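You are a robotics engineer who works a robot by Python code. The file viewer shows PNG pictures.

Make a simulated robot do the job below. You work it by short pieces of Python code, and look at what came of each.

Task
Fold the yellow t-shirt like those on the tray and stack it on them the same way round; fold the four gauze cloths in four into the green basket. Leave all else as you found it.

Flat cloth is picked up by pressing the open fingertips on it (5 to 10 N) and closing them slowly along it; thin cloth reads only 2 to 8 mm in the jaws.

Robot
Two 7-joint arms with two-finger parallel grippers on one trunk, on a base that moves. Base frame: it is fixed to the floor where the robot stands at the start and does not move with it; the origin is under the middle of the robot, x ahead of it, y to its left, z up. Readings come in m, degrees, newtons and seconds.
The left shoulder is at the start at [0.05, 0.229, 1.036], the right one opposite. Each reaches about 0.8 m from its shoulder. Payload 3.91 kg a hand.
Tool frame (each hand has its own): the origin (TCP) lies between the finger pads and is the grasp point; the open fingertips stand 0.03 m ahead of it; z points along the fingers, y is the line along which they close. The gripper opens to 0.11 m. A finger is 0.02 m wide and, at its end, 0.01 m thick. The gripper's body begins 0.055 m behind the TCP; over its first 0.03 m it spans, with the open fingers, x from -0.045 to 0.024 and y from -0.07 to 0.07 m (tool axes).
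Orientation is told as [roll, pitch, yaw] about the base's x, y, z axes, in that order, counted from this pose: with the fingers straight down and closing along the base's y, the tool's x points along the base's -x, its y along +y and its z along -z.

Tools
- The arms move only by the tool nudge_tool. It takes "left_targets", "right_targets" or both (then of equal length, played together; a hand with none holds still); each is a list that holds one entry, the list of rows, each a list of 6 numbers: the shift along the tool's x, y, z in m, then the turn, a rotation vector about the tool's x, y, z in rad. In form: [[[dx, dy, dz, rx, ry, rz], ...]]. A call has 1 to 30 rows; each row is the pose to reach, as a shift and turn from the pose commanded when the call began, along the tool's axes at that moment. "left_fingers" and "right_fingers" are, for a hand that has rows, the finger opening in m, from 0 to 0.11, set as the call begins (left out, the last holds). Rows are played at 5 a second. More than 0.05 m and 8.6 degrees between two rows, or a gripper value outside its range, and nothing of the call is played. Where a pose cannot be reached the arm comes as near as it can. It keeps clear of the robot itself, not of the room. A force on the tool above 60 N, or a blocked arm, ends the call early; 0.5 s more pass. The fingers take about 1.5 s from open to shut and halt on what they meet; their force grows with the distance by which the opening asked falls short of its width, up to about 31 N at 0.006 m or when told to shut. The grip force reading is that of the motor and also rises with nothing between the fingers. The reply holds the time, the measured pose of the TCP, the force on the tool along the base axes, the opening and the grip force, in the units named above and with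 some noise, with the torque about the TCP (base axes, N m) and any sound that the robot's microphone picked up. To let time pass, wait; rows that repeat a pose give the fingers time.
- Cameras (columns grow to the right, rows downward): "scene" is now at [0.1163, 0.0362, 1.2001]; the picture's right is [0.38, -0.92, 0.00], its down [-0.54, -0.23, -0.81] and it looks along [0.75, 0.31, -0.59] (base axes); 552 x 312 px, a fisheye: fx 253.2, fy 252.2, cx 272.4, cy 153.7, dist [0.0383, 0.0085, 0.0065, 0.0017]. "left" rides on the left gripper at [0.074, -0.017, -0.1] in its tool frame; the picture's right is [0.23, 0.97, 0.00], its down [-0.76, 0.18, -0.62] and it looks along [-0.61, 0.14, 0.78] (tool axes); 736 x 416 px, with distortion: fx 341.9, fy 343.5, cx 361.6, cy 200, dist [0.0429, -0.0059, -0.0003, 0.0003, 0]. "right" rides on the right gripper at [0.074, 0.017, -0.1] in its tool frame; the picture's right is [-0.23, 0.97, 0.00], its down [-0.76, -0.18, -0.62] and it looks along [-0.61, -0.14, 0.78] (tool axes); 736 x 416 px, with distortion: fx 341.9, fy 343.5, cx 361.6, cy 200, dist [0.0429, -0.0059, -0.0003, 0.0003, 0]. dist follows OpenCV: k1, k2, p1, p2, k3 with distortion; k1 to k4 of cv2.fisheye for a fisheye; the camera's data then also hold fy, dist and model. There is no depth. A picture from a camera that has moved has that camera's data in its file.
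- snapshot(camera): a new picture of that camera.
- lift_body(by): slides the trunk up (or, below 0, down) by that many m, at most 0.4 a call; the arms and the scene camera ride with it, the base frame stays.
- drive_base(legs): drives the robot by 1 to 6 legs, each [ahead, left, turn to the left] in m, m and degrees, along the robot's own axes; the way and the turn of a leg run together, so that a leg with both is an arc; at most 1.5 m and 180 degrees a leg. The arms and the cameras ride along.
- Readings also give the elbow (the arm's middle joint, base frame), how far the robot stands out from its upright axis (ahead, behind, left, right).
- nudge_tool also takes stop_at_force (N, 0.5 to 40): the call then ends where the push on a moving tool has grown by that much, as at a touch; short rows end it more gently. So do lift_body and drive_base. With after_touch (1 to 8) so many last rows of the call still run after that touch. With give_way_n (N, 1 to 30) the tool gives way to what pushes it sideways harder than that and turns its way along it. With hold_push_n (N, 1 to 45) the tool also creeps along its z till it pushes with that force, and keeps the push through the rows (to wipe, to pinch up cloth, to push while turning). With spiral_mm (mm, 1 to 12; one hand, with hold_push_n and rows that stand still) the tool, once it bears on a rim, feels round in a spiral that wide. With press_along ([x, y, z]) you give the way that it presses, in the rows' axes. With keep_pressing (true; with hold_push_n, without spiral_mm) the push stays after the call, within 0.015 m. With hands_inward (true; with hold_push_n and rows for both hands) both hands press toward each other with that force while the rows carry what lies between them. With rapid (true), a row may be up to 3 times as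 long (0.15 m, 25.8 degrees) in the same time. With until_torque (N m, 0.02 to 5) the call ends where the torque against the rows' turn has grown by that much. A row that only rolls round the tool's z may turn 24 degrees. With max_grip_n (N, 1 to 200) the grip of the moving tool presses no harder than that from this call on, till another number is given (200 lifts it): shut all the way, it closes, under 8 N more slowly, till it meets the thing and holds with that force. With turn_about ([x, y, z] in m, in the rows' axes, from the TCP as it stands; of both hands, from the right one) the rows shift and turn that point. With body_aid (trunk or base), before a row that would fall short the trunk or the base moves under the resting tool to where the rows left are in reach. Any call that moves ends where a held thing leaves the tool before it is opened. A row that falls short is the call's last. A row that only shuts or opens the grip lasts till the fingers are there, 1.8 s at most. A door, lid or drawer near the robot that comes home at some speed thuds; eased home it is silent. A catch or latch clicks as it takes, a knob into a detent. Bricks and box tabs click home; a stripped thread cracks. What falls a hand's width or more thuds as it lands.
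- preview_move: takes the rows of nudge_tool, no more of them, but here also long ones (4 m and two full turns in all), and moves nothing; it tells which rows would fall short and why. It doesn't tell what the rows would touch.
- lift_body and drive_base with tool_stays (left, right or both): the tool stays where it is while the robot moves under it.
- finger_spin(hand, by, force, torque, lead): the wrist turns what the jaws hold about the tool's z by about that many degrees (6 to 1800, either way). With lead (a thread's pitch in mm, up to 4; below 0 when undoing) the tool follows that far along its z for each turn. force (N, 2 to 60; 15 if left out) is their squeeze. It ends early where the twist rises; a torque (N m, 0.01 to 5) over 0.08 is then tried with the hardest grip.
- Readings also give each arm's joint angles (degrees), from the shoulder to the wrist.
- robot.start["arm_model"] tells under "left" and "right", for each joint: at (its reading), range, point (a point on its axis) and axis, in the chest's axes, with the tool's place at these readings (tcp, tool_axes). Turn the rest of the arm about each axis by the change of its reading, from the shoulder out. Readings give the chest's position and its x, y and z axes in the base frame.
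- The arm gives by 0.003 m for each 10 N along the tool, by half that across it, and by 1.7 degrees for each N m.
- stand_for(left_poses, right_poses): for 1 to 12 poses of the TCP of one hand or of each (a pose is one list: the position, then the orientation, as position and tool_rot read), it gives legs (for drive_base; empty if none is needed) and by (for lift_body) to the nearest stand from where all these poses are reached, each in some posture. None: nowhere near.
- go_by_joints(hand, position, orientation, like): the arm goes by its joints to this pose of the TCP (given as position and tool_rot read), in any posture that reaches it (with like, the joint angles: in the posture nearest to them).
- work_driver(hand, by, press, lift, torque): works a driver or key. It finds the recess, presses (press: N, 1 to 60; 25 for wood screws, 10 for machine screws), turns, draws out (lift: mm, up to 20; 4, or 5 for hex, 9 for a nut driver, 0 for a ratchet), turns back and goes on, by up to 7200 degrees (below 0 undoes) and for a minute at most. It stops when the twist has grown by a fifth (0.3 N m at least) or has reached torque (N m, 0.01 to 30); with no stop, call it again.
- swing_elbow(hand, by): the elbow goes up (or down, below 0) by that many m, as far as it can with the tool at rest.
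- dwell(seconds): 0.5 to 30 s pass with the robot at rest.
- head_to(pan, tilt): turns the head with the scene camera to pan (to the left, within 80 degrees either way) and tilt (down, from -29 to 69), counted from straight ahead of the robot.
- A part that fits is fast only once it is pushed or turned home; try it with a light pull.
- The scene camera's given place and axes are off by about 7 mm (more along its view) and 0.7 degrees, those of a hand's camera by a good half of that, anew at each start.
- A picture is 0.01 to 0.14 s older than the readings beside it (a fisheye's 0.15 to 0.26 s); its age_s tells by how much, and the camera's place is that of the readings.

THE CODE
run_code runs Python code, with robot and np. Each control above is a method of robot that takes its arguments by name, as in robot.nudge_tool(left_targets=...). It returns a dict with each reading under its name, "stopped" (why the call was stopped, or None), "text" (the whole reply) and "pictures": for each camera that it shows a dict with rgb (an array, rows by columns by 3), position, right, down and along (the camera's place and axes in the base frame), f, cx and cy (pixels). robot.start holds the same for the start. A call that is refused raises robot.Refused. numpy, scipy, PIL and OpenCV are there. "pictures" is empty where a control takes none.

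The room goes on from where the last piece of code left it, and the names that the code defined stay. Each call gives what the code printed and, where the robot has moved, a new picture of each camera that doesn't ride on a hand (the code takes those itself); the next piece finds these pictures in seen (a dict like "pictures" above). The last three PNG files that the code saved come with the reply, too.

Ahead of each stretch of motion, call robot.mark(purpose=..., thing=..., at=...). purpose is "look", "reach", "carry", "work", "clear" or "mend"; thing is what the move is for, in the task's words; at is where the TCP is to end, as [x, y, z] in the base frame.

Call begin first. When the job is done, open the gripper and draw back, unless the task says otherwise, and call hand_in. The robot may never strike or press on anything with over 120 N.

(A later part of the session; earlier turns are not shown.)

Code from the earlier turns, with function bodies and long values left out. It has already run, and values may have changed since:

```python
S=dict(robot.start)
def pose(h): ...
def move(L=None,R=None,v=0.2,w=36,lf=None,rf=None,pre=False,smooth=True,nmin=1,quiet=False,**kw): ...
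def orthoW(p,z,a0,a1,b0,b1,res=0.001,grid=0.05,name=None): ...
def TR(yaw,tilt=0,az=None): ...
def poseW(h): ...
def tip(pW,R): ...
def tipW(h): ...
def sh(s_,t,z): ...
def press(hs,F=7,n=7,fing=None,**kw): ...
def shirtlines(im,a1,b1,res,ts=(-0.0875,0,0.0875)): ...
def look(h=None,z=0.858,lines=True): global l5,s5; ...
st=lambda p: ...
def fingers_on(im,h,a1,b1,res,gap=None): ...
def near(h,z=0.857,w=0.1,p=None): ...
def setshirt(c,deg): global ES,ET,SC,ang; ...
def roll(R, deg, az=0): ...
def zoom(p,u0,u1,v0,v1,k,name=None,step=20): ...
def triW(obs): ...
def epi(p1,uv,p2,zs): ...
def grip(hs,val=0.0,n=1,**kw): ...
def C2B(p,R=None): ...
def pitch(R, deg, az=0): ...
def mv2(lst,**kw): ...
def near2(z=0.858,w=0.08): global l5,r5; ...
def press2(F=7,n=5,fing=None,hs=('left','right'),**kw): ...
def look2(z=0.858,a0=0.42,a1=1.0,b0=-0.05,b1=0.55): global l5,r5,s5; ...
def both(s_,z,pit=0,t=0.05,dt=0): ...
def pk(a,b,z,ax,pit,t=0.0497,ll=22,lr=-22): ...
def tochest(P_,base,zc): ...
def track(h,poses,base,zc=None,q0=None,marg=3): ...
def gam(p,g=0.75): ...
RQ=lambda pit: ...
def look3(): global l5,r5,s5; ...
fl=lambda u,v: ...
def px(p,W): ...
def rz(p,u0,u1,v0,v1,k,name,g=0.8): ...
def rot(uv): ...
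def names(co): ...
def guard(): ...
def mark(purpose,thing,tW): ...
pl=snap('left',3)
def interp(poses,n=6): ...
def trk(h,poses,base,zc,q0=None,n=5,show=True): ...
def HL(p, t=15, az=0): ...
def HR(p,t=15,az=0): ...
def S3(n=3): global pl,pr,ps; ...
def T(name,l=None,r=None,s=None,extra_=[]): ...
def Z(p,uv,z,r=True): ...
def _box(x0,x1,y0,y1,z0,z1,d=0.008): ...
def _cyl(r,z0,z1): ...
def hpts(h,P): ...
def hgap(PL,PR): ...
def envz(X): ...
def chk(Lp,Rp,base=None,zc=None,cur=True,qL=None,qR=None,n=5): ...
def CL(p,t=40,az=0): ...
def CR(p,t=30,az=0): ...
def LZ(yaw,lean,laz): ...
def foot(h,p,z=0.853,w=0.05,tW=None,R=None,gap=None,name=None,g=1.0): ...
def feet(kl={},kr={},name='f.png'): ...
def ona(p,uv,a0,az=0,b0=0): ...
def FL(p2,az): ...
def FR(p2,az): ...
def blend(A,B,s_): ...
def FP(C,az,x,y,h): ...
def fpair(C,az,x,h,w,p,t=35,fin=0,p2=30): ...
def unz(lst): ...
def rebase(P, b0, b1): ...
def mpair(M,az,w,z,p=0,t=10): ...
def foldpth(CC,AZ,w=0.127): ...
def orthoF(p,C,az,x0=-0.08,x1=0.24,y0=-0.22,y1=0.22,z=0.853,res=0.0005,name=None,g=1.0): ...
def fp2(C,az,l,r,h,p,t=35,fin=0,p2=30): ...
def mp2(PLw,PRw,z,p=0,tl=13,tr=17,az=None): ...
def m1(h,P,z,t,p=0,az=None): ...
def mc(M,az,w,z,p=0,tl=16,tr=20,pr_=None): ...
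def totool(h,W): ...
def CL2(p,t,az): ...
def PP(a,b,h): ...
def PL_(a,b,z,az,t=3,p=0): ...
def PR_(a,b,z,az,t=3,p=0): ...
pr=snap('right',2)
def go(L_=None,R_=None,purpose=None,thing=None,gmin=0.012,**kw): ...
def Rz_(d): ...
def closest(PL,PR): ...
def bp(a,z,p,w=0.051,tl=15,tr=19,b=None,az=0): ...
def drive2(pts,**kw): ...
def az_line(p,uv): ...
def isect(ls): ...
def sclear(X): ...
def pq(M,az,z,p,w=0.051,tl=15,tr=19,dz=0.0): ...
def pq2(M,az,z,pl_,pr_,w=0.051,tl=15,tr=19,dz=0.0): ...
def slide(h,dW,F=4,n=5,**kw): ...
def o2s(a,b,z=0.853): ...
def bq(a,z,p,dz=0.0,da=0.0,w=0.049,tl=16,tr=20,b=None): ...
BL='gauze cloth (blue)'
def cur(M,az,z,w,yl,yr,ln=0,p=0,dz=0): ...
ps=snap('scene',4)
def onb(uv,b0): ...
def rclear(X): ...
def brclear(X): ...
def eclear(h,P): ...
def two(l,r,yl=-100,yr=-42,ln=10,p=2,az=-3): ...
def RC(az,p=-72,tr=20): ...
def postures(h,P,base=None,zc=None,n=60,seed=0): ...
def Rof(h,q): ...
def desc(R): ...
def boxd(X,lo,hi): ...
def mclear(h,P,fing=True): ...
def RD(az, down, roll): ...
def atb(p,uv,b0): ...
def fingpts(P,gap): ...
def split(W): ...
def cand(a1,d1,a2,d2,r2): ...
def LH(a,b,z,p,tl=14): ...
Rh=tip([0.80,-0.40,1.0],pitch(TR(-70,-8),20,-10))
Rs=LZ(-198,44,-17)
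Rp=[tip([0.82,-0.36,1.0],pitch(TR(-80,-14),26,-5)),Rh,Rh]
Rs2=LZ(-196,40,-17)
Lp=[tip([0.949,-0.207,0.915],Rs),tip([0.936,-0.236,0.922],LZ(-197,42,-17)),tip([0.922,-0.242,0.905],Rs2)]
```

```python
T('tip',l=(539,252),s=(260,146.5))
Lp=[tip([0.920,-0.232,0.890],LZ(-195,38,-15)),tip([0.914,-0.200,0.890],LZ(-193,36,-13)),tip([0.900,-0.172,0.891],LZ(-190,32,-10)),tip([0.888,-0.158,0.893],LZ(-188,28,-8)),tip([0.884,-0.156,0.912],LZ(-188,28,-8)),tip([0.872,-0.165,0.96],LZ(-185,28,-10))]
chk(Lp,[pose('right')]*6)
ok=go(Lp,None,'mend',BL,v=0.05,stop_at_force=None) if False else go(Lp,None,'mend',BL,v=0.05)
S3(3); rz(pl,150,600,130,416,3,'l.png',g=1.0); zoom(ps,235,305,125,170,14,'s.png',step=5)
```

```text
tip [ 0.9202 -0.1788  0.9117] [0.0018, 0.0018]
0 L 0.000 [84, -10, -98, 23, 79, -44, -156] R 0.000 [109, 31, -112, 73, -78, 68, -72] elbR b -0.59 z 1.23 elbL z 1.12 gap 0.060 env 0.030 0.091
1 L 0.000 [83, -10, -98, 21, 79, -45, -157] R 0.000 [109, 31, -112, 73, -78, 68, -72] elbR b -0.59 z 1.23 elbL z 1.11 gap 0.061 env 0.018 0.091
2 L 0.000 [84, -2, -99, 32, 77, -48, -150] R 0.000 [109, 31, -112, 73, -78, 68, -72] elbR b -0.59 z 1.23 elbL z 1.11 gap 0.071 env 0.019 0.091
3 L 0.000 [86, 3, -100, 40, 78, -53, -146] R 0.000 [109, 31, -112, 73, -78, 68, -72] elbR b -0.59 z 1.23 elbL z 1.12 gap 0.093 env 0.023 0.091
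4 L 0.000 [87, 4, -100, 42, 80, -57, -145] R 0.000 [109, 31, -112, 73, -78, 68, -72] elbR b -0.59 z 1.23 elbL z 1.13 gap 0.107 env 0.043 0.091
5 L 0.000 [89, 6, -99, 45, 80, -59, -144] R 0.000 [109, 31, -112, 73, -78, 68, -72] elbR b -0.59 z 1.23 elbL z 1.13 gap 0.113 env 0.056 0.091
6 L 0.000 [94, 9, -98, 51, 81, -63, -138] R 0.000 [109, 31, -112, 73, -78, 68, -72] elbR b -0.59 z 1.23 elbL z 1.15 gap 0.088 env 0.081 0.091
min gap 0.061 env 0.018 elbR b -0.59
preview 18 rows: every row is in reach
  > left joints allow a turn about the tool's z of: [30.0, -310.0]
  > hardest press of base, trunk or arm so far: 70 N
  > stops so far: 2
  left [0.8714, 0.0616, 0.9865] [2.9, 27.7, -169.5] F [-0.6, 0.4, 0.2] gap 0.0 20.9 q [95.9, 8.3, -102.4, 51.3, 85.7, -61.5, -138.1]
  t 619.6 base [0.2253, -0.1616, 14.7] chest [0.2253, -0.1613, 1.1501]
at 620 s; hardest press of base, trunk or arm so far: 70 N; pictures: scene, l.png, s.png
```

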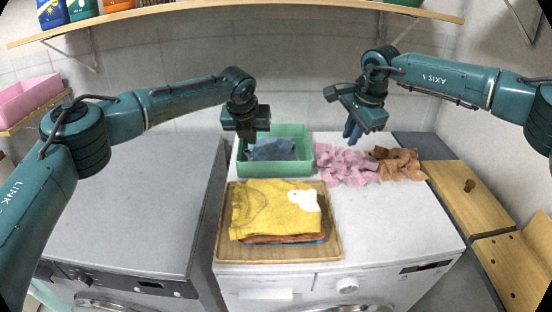

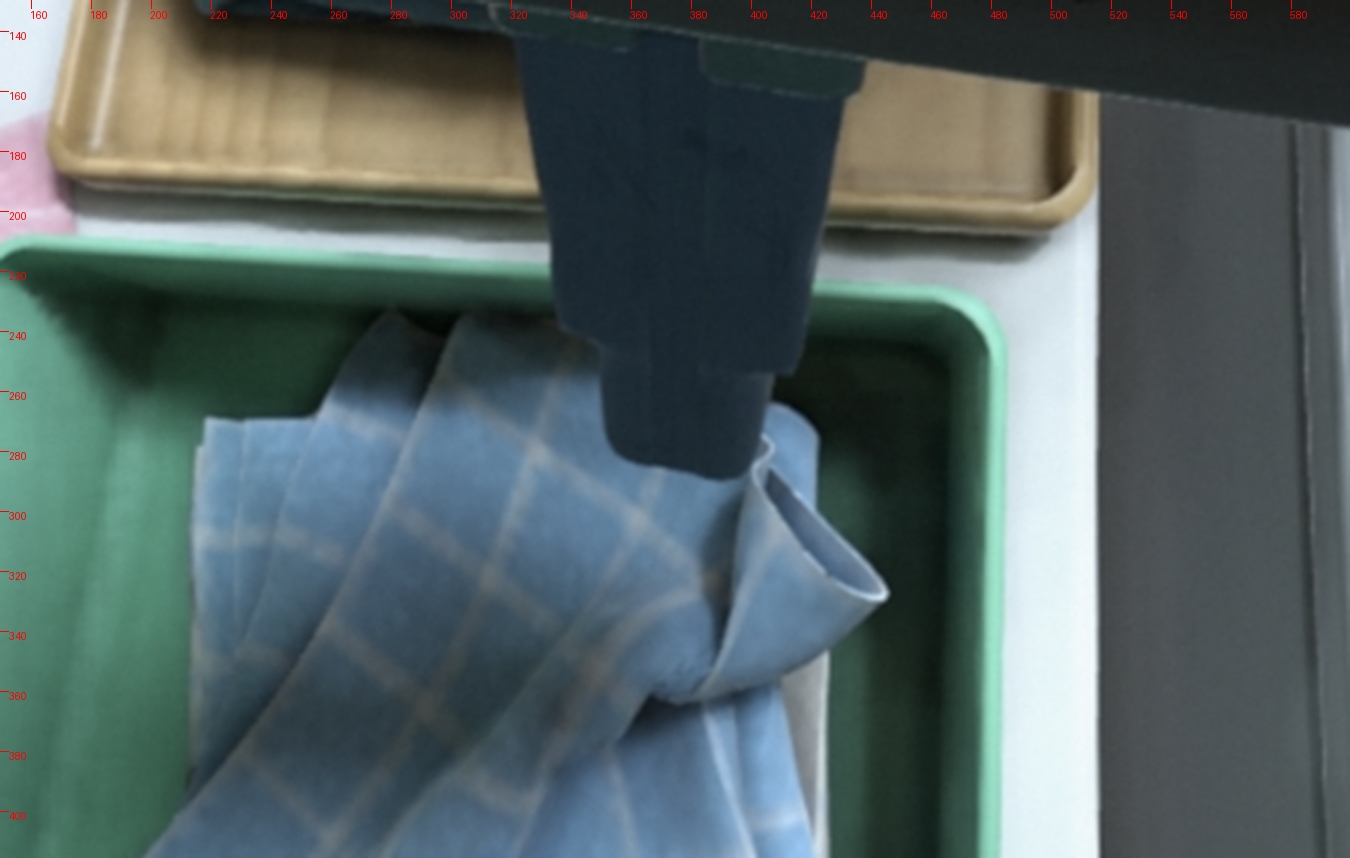

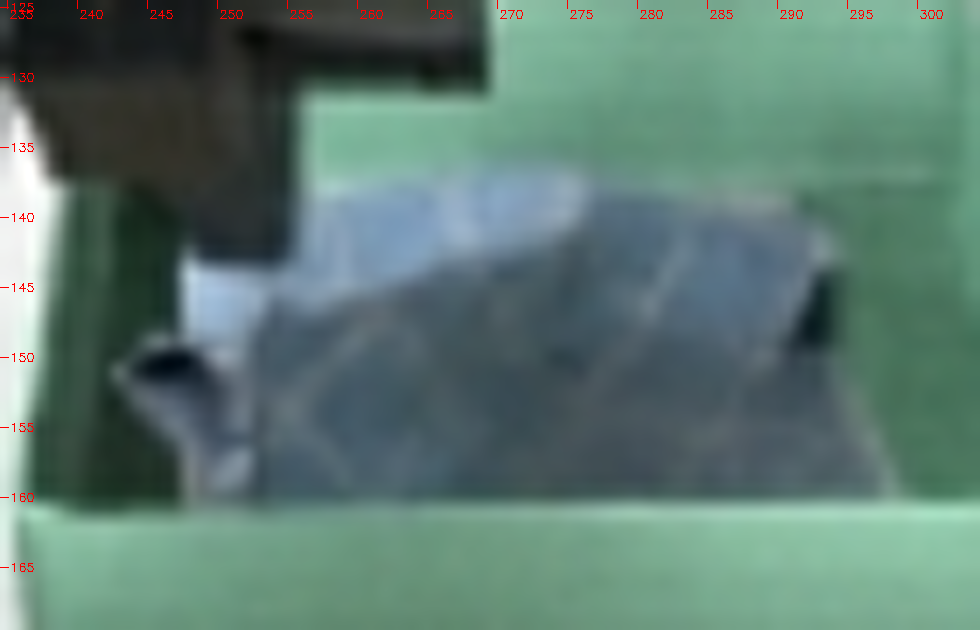

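```python
orthoW(pl,0.878,0.83,1.0,-0.34,-0.10,res=0.00025,grid=0.02,name='o.png')
T('tip',l=(445,328),s=(242.7,151)); T('flap r',l=(403,284),s=(251,151))
for nm,uv,z in[('c2',(280,234),0.876),('c1',(303,235),0.88),('b1',(231,270),0.876),('b2',(218,269),0.872),('nl',(422,275),0.874)]: print(nm,Z(pl,uv,z))
rz(pl,190,480,200,416,5,'l.png',g=0.7)
```

```text
tip [ 0.8985 -0.1311  0.9081] [0.0004, 0.0004]
flap r [ 0.8779 -0.156   0.9219] [0.0014, 0.0014]
c2 [ 0.8516 -0.249   0.876 ]
c1 [ 0.8514 -0.2301  0.88  ]
b1 [ 0.8803 -0.2814  0.876 ]
b2 [ 0.8806 -0.294   0.872 ]
nl [ 0.8703 -0.1457  0.874 ]
at 620 s; hardest press of base, trunk or arm so far: 70 N; pictures: o.png, l.png
```

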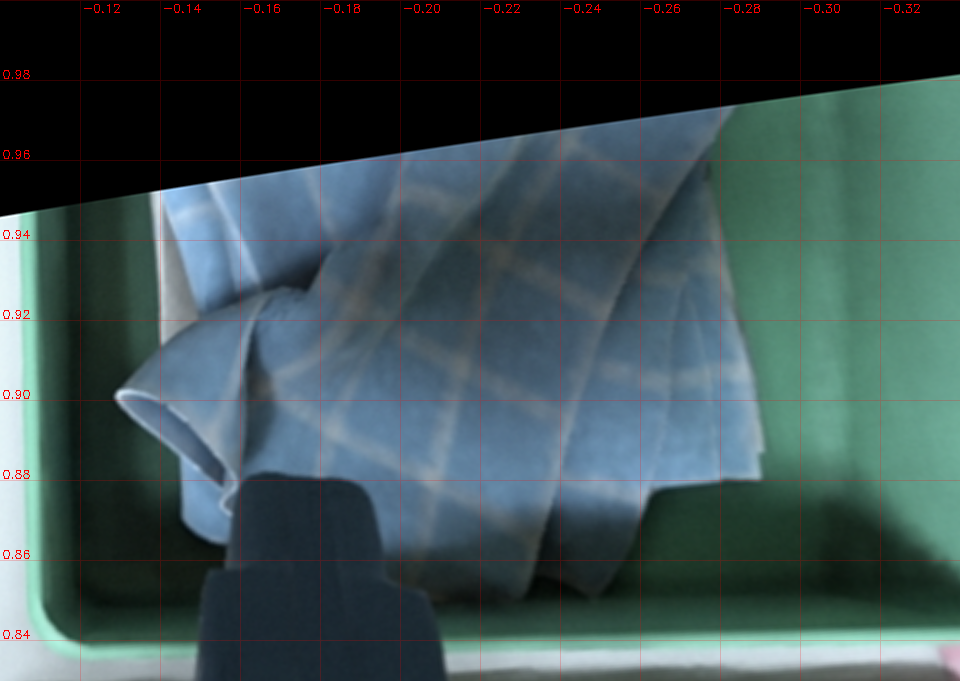

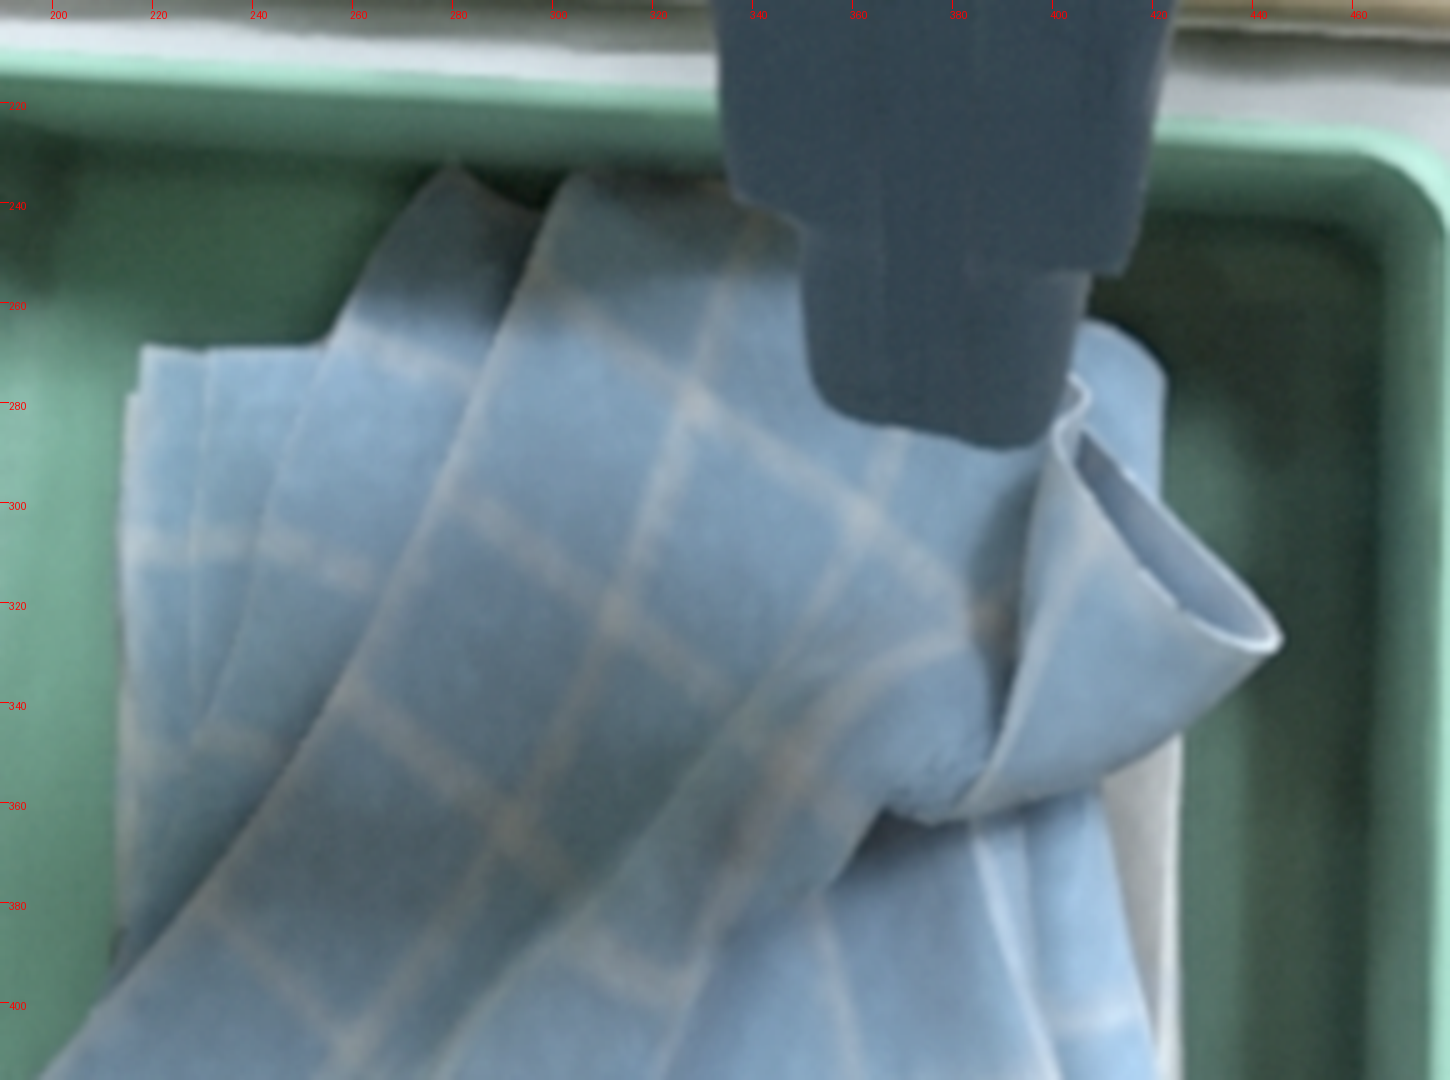

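```python
print({k:v for k,v in S.items() if 'out' in k or 'stand' in k})
Lh=tip([0.885,-0.232,0.94],LZ(-107,26,-15)); Rh2=tip([0.735,-0.48,1.0],pitch(TR(-60,-5),16,0))
qL,qR=chk([Lh],[Rh2])
for bs in[(0.174,-0.29,-10),(0.17,-0.365,-20)]:
    qL,qR=chk([Lh,Lh],[Rh2,Rh2],base=bs,cur=False,qL=qL,qR=qR)
for ln in (4,6,8,10):
    chk([Lh,tip([0.903,-0.243,0.872],LZ(-107,ln,-10))],[Rh2,Rh2],base=(0.17,-0.365,-20),cur=False,qL=qL,qR=qR)
```

```text
{'stands out': [0.72, 0.3, 0.32, 0.44], "left joints allow a turn about the tool's z of": [30.0, -310.0], "right joints allow a turn about the tool's z of": [250.0, -100.0]}
0 L 0.000 [96, 8, -102, 51, 86, -61, -138] R 0.000 [109, 31, -112, 73, -78, 68, -72] elbR b -0.59 z 1.23 elbL z 1.18 gap 0.088 env 0.102 0.091
1 L 0.000 [90, -11, -98, 21, 89, -63, -73] R 0.000 [114, 48, -113, 88, -79, 72, -83] elbR b -0.66 z 1.23 elbL z 1.15 gap 0.088 env 0.049 0.101
0 L 0.000 [95, 25, -103, 61, 85, -61, -58] R 0.000 [109, 22, -109, 76, -75, 70, -80] elbR b -0.67 z 1.24 elbL z 1.17 gap 0.155 env 0.058 0.138
1 L 0.000 [95, 25, -103, 61, 85, -61, -58] R 0.000 [109, 22, -109, 76, -75, 70, -80] elbR b -0.67 z 1.24 elbL z 1.17 gap 0.155 env 0.058 0.138
0 L 0.000 [99, 53, -106, 78, 83, -60, -58] R 0.000 [105, -4, -105, 56, -73, 73, -83] elbR b -0.66 z 1.23 elbL z 1.17 gap 0.155 env 0.058 0.138
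1 L 0.000 [99, 53, -106, 78, 83, -60, -58] R 0.000 [105, -4, -105, 56, -73, 73, -83] elbR b -0.66 z 1.23 elbL z 1.17 gap 0.155 env 0.058 0.138
0 L 0.000 [99, 53, -106, 78, 83, -60, -58] R 0.000 [105, -4, -105, 56, -73, 73, -83] elbR b -0.66 z 1.23 elbL z 1.17 gap 0.155 env 0.058 0.138
1 L 0.000 [88, 27, -103, 30, 101, -77, -85] R 0.000 [105, -4, -105, 56, -73, 73, -83] elbR b -0.66 z 1.23 elbL z 1.13 gap 0.159 env 0.042 0.138
0 L 0.000 [99, 53, -106, 78, 83, -60, -58] R 0.000 [105, -4, -105, 56, -73, 73, -83] elbR b -0.66 z 1.23 elbL z 1.17 gap 0.155 env 0.058 0.138
1 L 0.000 [88, 30, -104, 36, 99, -75, -82] R 0.000 [105, -4, -105, 56, -73, 73, -83] elbR b -0.66 z 1.23 elbL z 1.14 gap 0.158 env 0.039 0.138
0 L 0.000 [99, 53, -106, 78, 83, -60, -58] R 0.000 [105, -4, -105, 56, -73, 73, -83] elbR b -0.66 z 1.23 elbL z 1.17 gap 0.155 env 0.058 0.138
1 L 0.000 [89, 33, -104, 41, 98, -72, -79] R 0.000 [105, -4, -105, 56, -73, 73, -83] elbR b -0.66 z 1.23 elbL z 1.14 gap 0.158 env 0.038 0.138
0 L 0.000 [99, 53, -106, 78, 83, -60, -58] R 0.000 [105, -4, -105, 56, -73, 73, -83] elbR b -0.66 z 1.23 elbL z 1.17 gap 0.155 env 0.058 0.138
1 L 0.000 [89, 35, -105, 46, 96, -70, -76] R 0.000 [105, -4, -105, 56, -73, 73, -83] elbR b -0.66 z 1.23 elbL z 1.14 gap 0.157 env 0.036 0.138
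at 620 s; hardest press of base, trunk or arm so far: 70 N; pictures: none, as the robot has not moved
```

```python
ok=go([Lh],[Rh2],'mend',BL,v=0.1,w=38,lf=0.028)
drive2([(0.17,-0.365,-20)],tool_stays='both')
print(tipW('left'),tipW('right'))
S3(3); rz(pl,150,650,130,416,3,'l.png',g=0.8); rz(pr,0,736,0,416,2,'r.png')
```

```text
min gap 0.087 env 0.049 elbR b -0.66
preview 12 rows: every row is in reach
  > left joints allow a turn about the tool's z of: [100.0, -240.0]
  > right joints allow a turn about the tool's z of: [260.0, -90.0]
  > hardest press of base, trunk or arm so far: 70 N
  > stops so far: 2
  left [0.9019, 0.0018, 0.9669] [25.9, 1.1, -91.8] F [-0.7, 0.5, 0.3] gap 0.0281 0.1 q [89.4, -11.1, -94.2, 20.8, 85.0, -63.5, -72.6]
  right [0.8268, -0.2808, 1.029] [14.1, -2.9, -45.2] F [0.4, 0.5, 0.4] gap 0.0145 0.2 q [114.1, 47.7, -114.0, 88.6, -78.5, 71.3, -82.8]
  t 622.5 base [0.2253, -0.1616, 14.7] chest [0.2254, -0.1615, 1.1512]
  > hardest press of base, trunk or arm so far: 70 N
  > stops so far: 2
  left [0.9004, 0.0086, 0.9674] [26.1, 1.2, -91.8] F [-0.5, 0.6, 0.3] gap 0.0281 0.1 q [98.8, 53.1, -106.1, 78.3, 82.5, -60.0, -58.3]
  right [0.8262, -0.2748, 1.029] [13.8, -3.0, -44.8] F [0.7, 0.5, -0.1] gap 0.0145 0.1 q [105.3, -4.1, -104.9, 55.5, -73.0, 72.7, -82.8]
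  t 626.2 base [0.2561, -0.3096, -5.0] chest [0.2577, -0.3078, 1.1504]
  legs [[0.02, -0.151, -19.9]] took 3.7 baseW [  0.169  -0.365 -19.8  ]
[ 0.8855 -0.2249  0.9405] [ 0.7355 -0.4744  0.9999]
at 626 s; hardest press of base, trunk or arm so far: 70 N; pictures: scene, l.png, r.png
```

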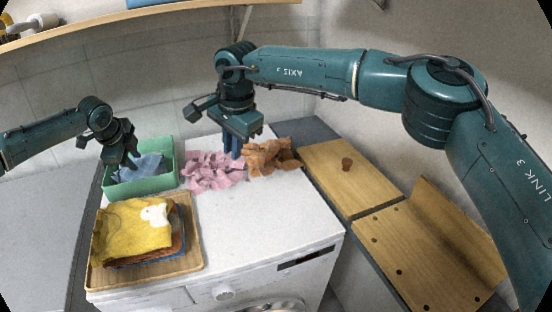

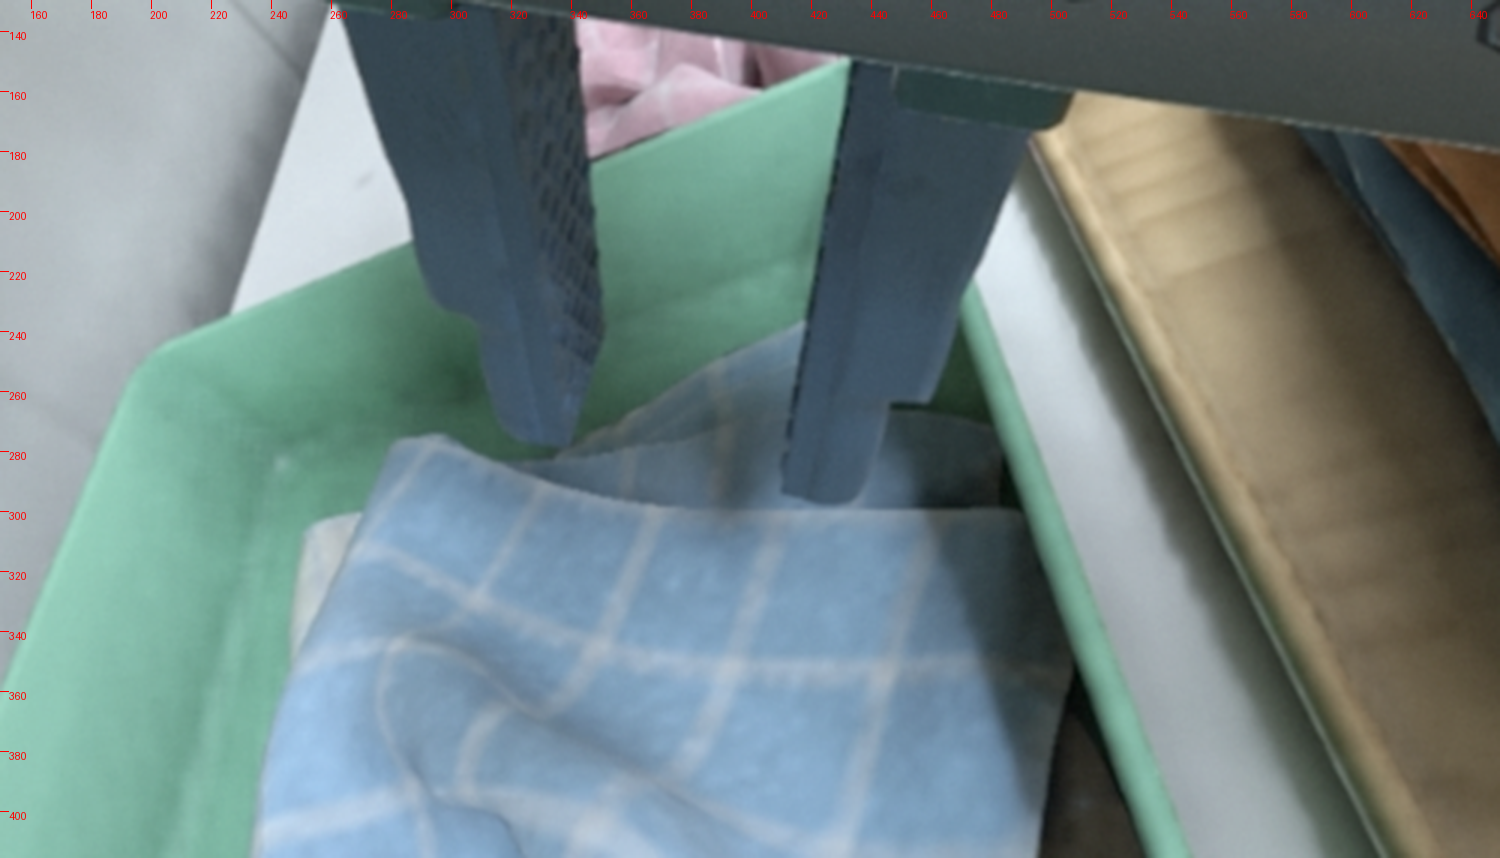

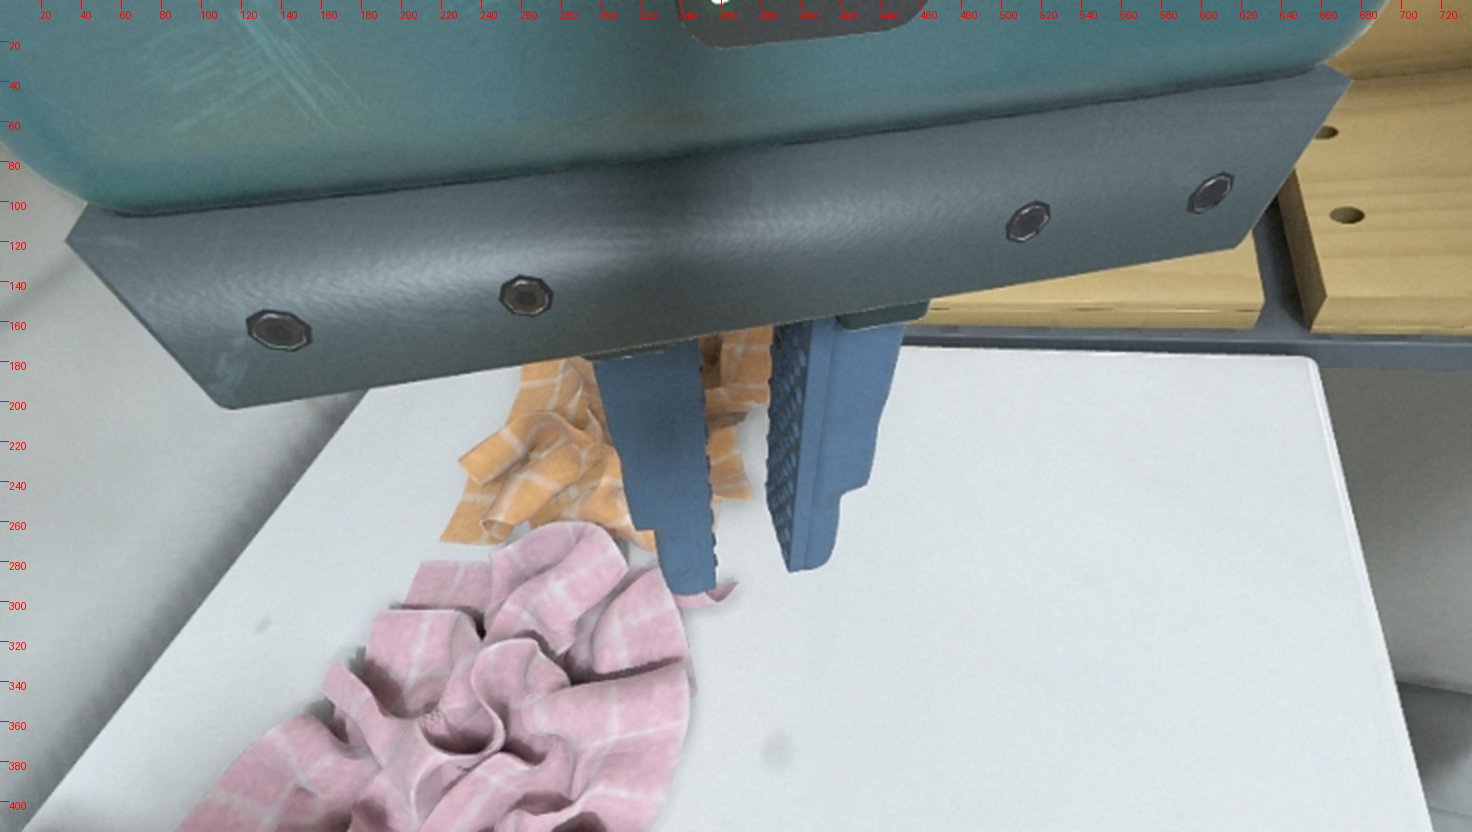

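```python
Rq=LZ(-107,1.5,-17)
ok=go([tip([0.900,-0.240,0.915],LZ(-107,8,-17)),tip([0.902,-0.243,0.892],Rq)],None,'mend',BL,v=0.06)
S3(3); rz(pl,200,600,170,416,3,'l.png',g=0.8); foot('left',pl,z=0.877,w=0.06,name='f.png');
```

```text
min gap 0.158 env 0.058 elbR b -0.66
preview 7 rows: every row is in reach
  > left joints allow a turn about the tool's z of: [80.0, -260.0]
  > hardest press of base, trunk or arm so far: 70 N
  > stops so far: 2
  left [0.9332, -0.0051, 0.9222] [1.7, 0.1, -92.2] F [-0.5, 0.9, 0.2] gap 0.0281 0.1 q [88.4, 22.7, -101.1, 21.4, 100.3, -82.6, -89.0]
  t 628.0 base [0.2561, -0.3097, -5.0] chest [0.2576, -0.3078, 1.1504]
at 628 s; hardest press of base, trunk or arm so far: 70 N; pictures: scene, l.png, f.png
```

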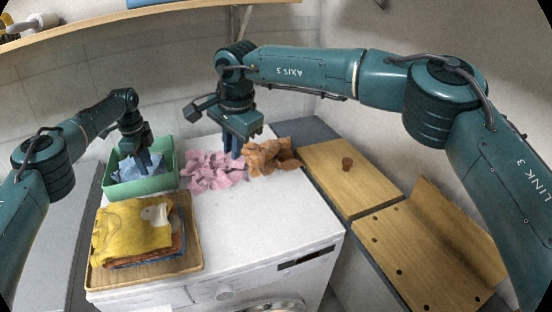

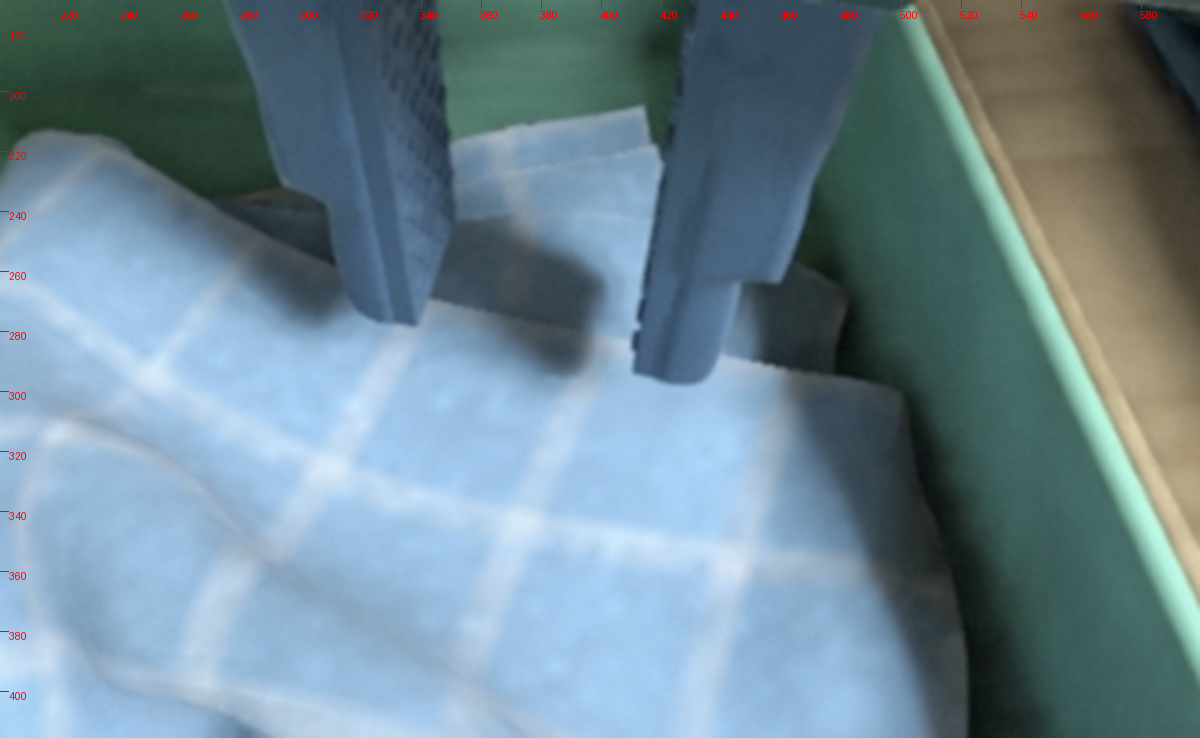

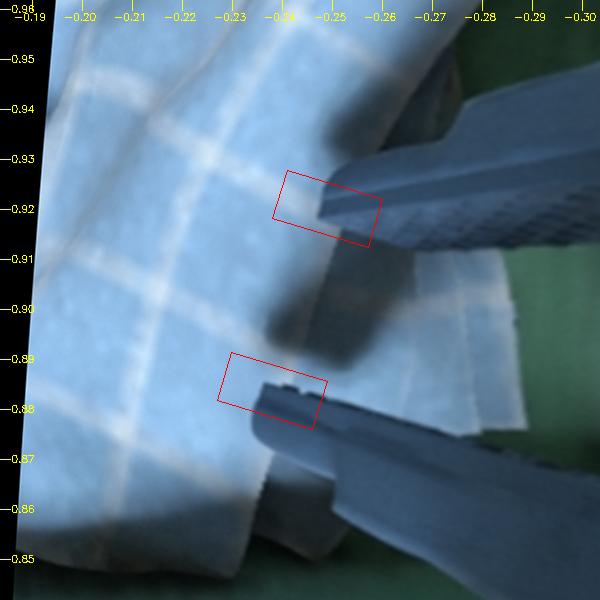

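```python
mark('mend',BL,[0.902,-0.244,0.90])
move(L=[tip([0.903,-0.244,0.879],Rq)],v=0.04,quiet=True)
press('left',5,4); press('left',5,2,fing=0.0,max_grip_n=7.5)
t_=tipW('left'); move(L=[tip([t_[0],t_[1],0.893],Rq)],v=0.04)
S3(3); rz(pl,200,600,150,416,3,'l.png',g=0.8); zoom(ps,95,185,130,205,10,'s.png',step=10)
```

```text
> left joints allow a turn about the tool's z of: [80.0, -270.0]
  > hardest press of base, trunk or arm so far: 70 N
  > stops so far: 2
  > left_mean force: [-0.39, 0.82, 0.26]
  > right_mean force: [0.41, 0.29, 0.01]
  > left joints allow a turn about the tool's z of: [80.0, -270.0]
  > hardest press of base, trunk or arm so far: 70 N
  > stops so far: 2
  left tip [ 0.9024 -0.2439  0.8713] F [-0.4, 0.9, 0.3] gap 0.0281 0.0 t 630.0
  > left_mean force: [-0.87, 1.08, 2.0]
  > left hand out of reach, approached as far as the arm can: row 2 (row 2: the arm is stretched; short by 0.0 m and 0.0 degrees)
  > right_mean force: [0.38, 0.29, 0.05]
  > left joints allow a turn about the tool's z of: [0.0, 0.0]
  > hardest press of base, trunk or arm so far: 70 N
  > stops so far: 2
  left tip [ 0.9012 -0.2441  0.8596] F [-0.8, 1.1, 2.0] gap 0.0 9.4 t 635.4
  > left joints allow a turn about the tool's z of: [80.0, -270.0]
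  > hardest press of base, trunk or arm so far: 70 N
  > stops so far: 2
  left [0.9347, -0.0056, 0.923] [1.4, -0.2, -92.2] F [-0.5, 0.8, 0.2] gap 0.0 9.5 q [88.1, 20.5, -100.9, 16.8, 100.8, -83.6, -91.3]
  t 637.1 base [0.2561, -0.3097, -5.0] chest [0.2574, -0.3081, 1.1493]
at 637 s; hardest press of base, trunk or arm so far: 70 N; pictures: scene, l.png, s.png
```

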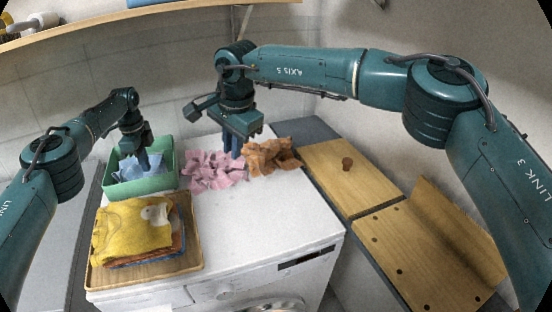

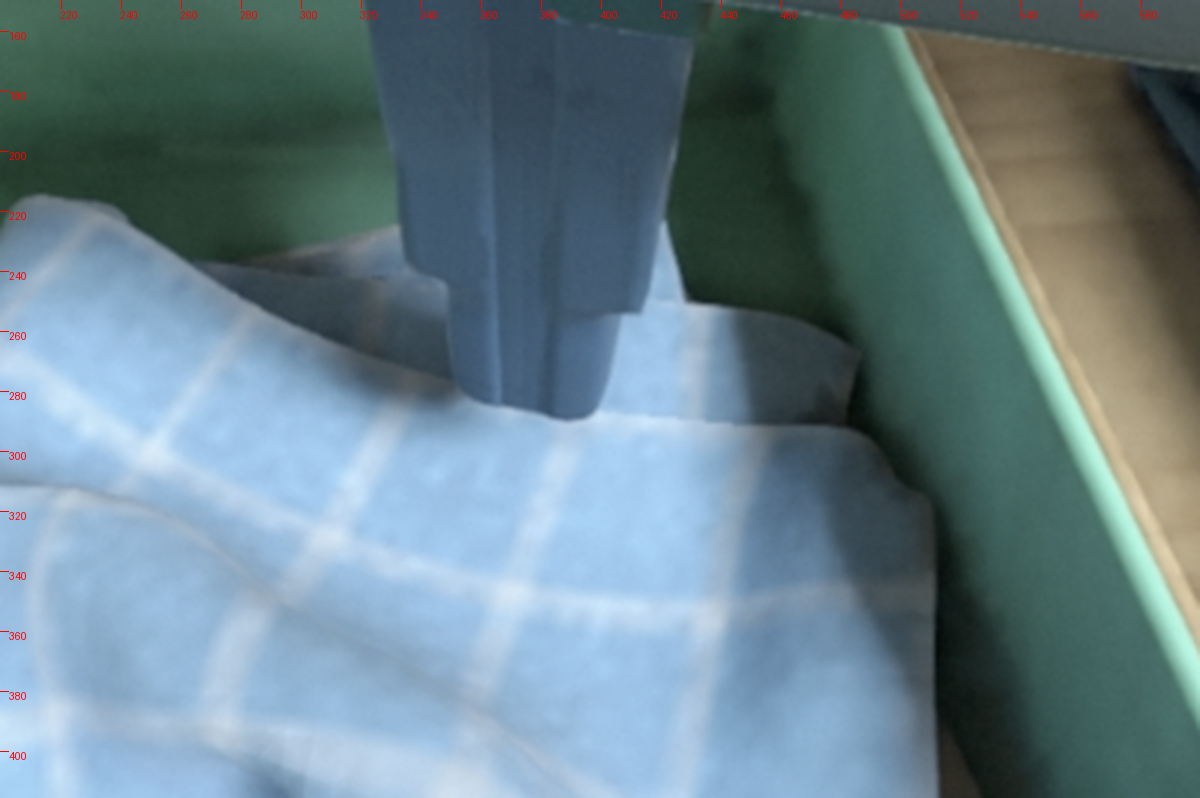

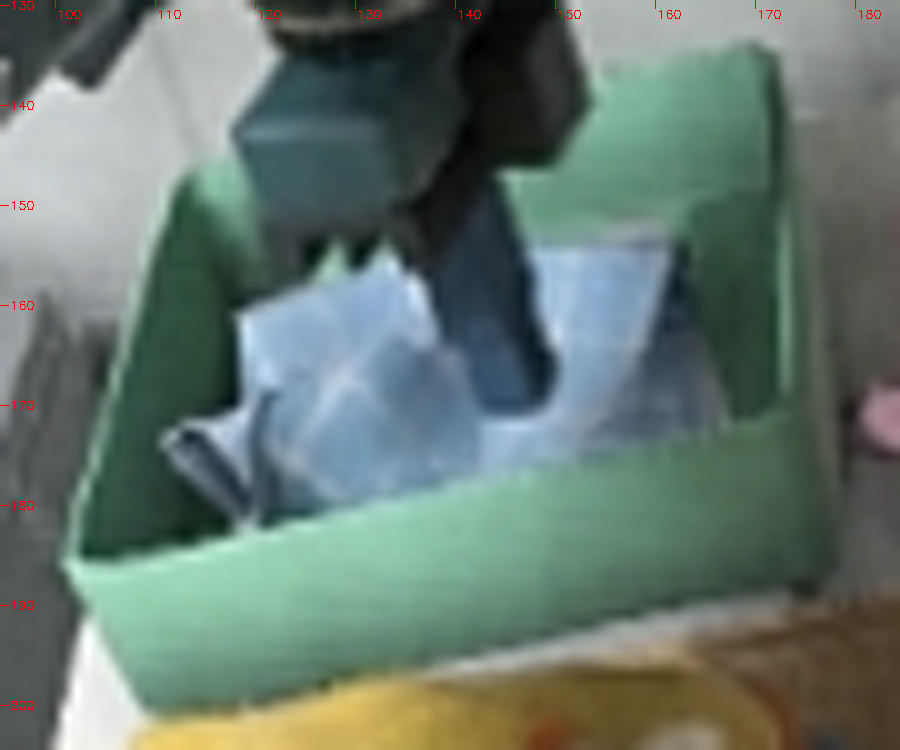

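```python
Rq=LZ(-107,2,-17)
foot('left',pl,z=0.871,w=0.06,tW=[0.894,-0.246,0.87],R=Rq,gap=0.026,name='f.png')
chk([tip([0.894,-0.246,0.856],Rq)],[pose('right')])
print(move(L=[tip([0.894,-0.246,0.855],Rq)],pre=True)['text'][:300])
```

```text
0 L 0.000 [88, 19, -101, 14, 101, -84, -93] R 0.000 [105, -5, -105, 55, -73, 73, -83] elbR b -0.66 z 1.23 elbL z 1.13 gap 0.179 env 0.065 0.137
1 L 0.000 [85, 25, -101, 26, 100, -78, -86] R 0.000 [105, -5, -105, 55, -73, 73, -83] elbR b -0.66 z 1.23 elbL z 1.12 gap 0.172 env 0.028 0.137
preview 1 rows: every row is in reach
every row is in reach
at 637 s; hardest press of base, trunk or arm so far: 70 N; pictures: scene, f.png
```

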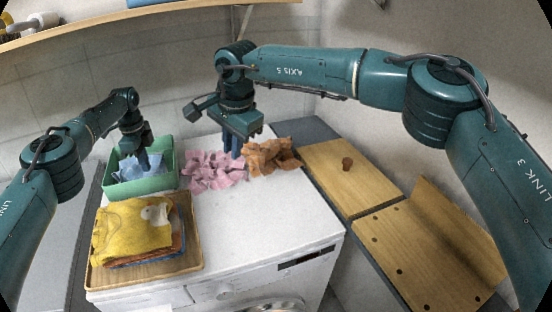

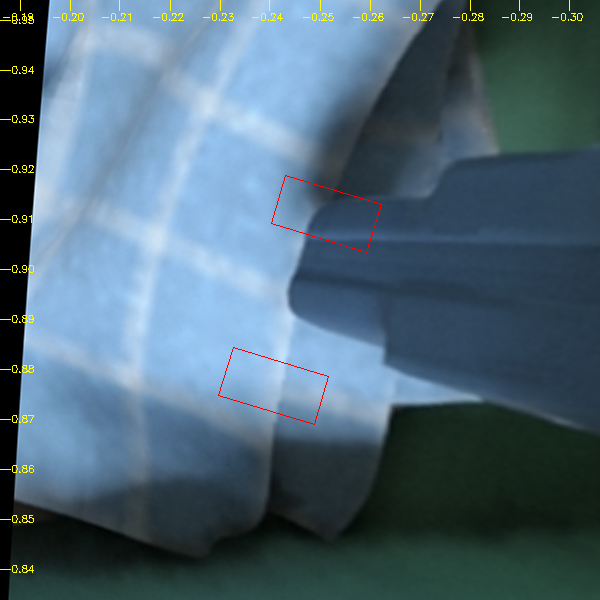

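```python
mark('mend',BL,[0.897,-0.245,0.89])
move(L=[tip([0.898,-0.245,0.888],Rq),tip([0.897,-0.245,0.875],Rq),tip([0.897,-0.245,0.863],Rq)],v=0.03,lf=0.026,quiet=True)
press('left',6,5)
S3(2); rz(pl,200,600,150,416,3,'l0.png',g=0.8)
if S['left_force'][2]>4 if 'left_force' in S else True:
    press('left',6,2,fing=0.0,max_grip_n=7.5)
S3(3); rz(pl,200,600,150,416,3,'l.png',g=0.8); print([k for k in S if 'force' in k])
```

```text
> left joints allow a turn about the tool's z of: [80.0, -260.0]
  > hardest press of base, trunk or arm so far: 70 N
  > stops so far: 2
  > left_mean force: [-0.68, 0.97, 3.7]
  > right_mean force: [0.08, 0.27, 0.5]
  > left joints allow a turn about the tool's z of: [80.0, -260.0]
  > hardest press of base, trunk or arm so far: 70 N
  > stops so far: 2
  left tip [ 0.8969 -0.2446  0.8596] F [-1.3, 0.9, 6.7] gap 0.0261 0.1 t 640.1
  > left_mean force: [-2.46, 0.61, 6.07]
  > right_mean force: [0.03, 0.29, 0.46]
  > left joints allow a turn about the tool's z of: [80.0, -260.0]
  > hardest press of base, trunk or arm so far: 70 N
  > stops so far: 2
  left tip [ 0.8962 -0.2443  0.8594] F [-1.4, 0.8, 5.5] gap 0.0 4.9 t 642.5
['left_wrist_force', 'left_gripper_force', 'right_wrist_force', 'right_gripper_force', 'left_mean force', 'right_mean force']
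at 642 s; hardest press of base, trunk or arm so far: 70 N; pictures: scene, l0.png, l.png
```

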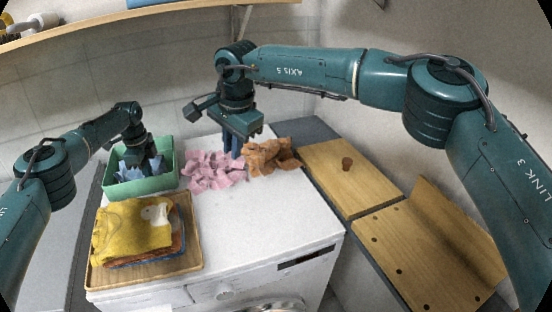

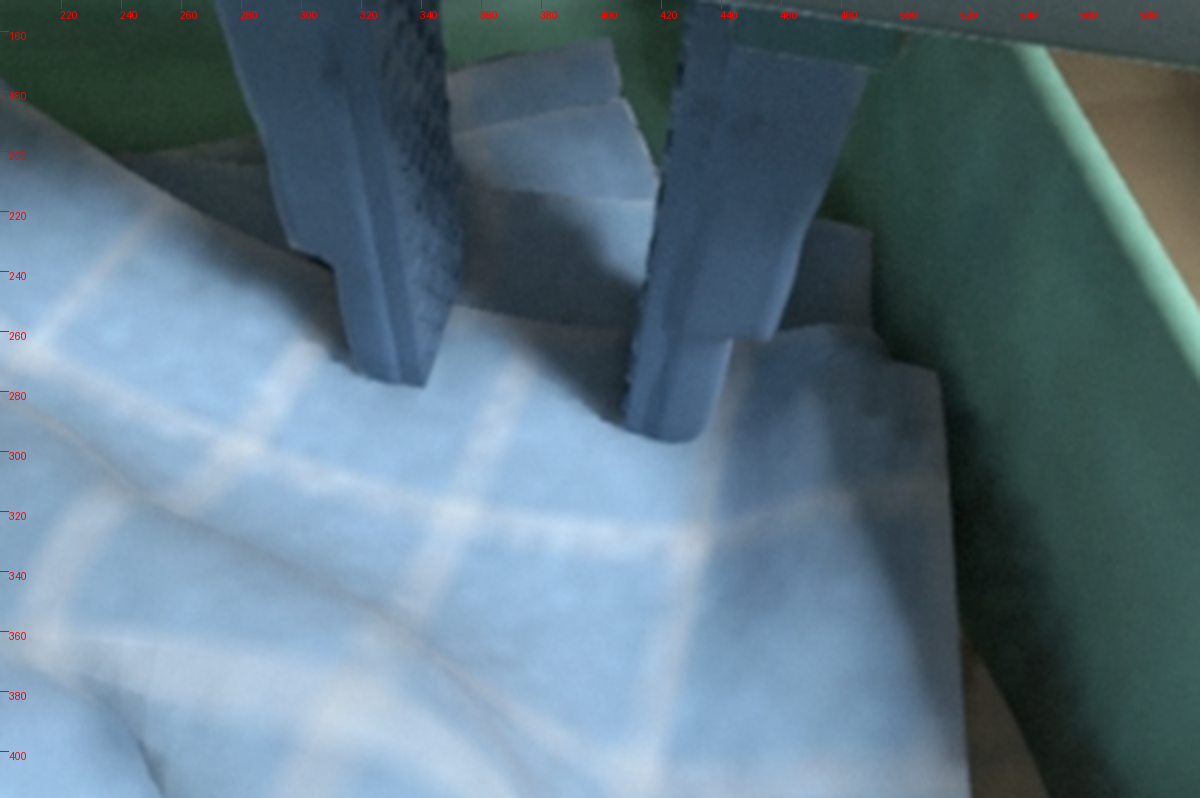

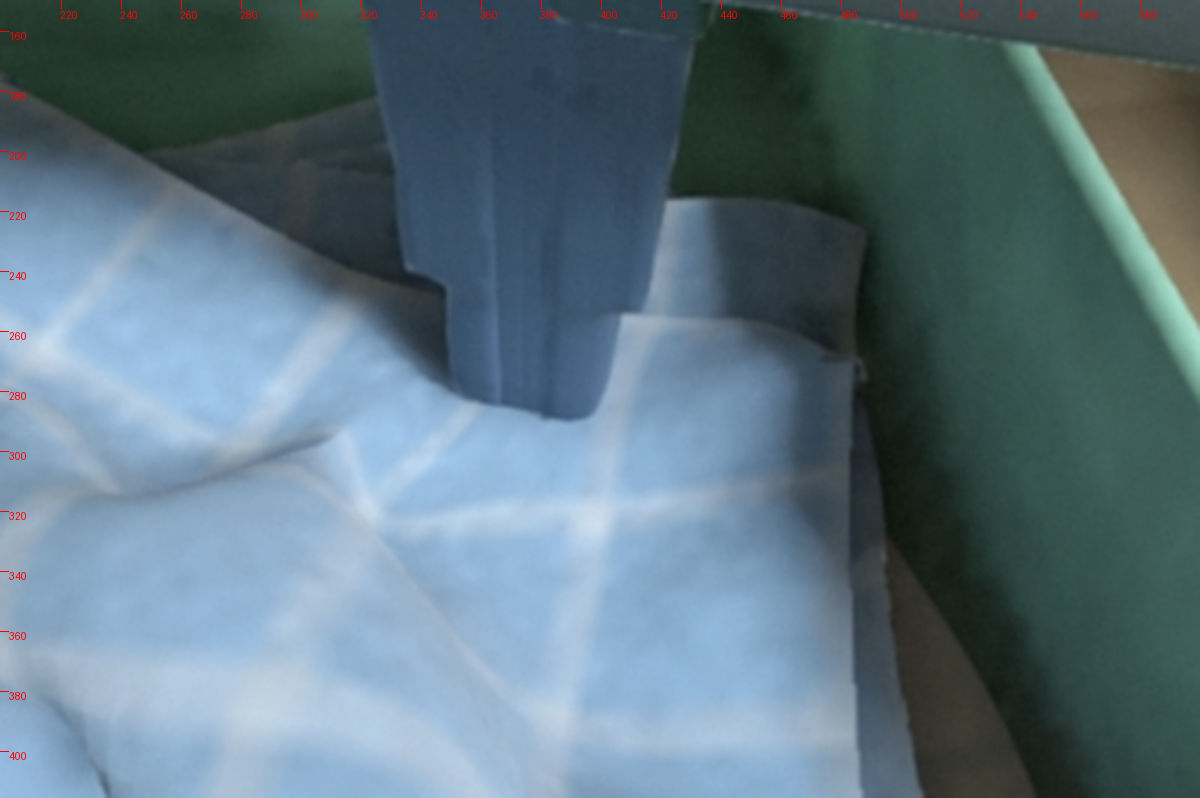

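```python
mark('mend',BL,[0.897,-0.283,0.89])
Rq2=LZ(-103,5,-17)
move(L=[tip([0.896,-0.245,0.876],Rq),tip([0.893,-0.259,0.876],Rq2),tip([0.892,-0.260,0.862],Rq2)],v=0.05,quiet=True)
press('left',3,3)
slide('left',(0.004,-0.024),3,5)
t_=tipW('left'); move(L=[tip([t_[0],t_[1],0.878],Rq2),tip([t_[0],t_[1]+0.012,0.89],Rq2)],v=0.05)
S3(3); rz(pl,200,600,150,416,3,'l.png',g=0.8); foot('left',pl,z=0.868,w=0.06,tW=[0.894,-0.256,0.87],name='f.png');
```

```text
> left joints allow a turn about the tool's z of: [90.0, -250.0]
  > hardest press of base, trunk or arm so far: 70 N
  > stops so far: 2
  > left_mean force: [-0.67, 0.9, 3.33]
  > right_mean force: [0.18, 0.3, 0.13]
  > left joints allow a turn about the tool's z of: [90.0, -240.0]
  > hardest press of base, trunk or arm so far: 70 N
  > stops so far: 2
  left tip [ 0.8932 -0.2601  0.8606] F [-0.6, 0.8, 2.5] gap 0.0 4.4 t 644.8
  left tip [ 0.8971 -0.2837  0.8604] F [-1.4, 2.0, 2.7] gap 0.0 4.6 t 646.3
  > left joints allow a turn about the tool's z of: [90.0, -240.0]
  > hardest press of base, trunk or arm so far: 70 N
  > stops so far: 2
  left [0.9336, -0.0337, 0.9191] [5.2, -0.4, -88.3] F [-0.4, 0.7, 0.0] gap 0.0 4.3 q [88.4, 27.2, -98.1, 35.6, 95.5, -78.6, -75.1]
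  t 647.8 base [0.2561, -0.3097, -5.0] chest [0.2573, -0.3078, 1.1493]
at 648 s; hardest press of base, trunk or arm so far: 70 N; pictures: scene, l.png, f.png
```

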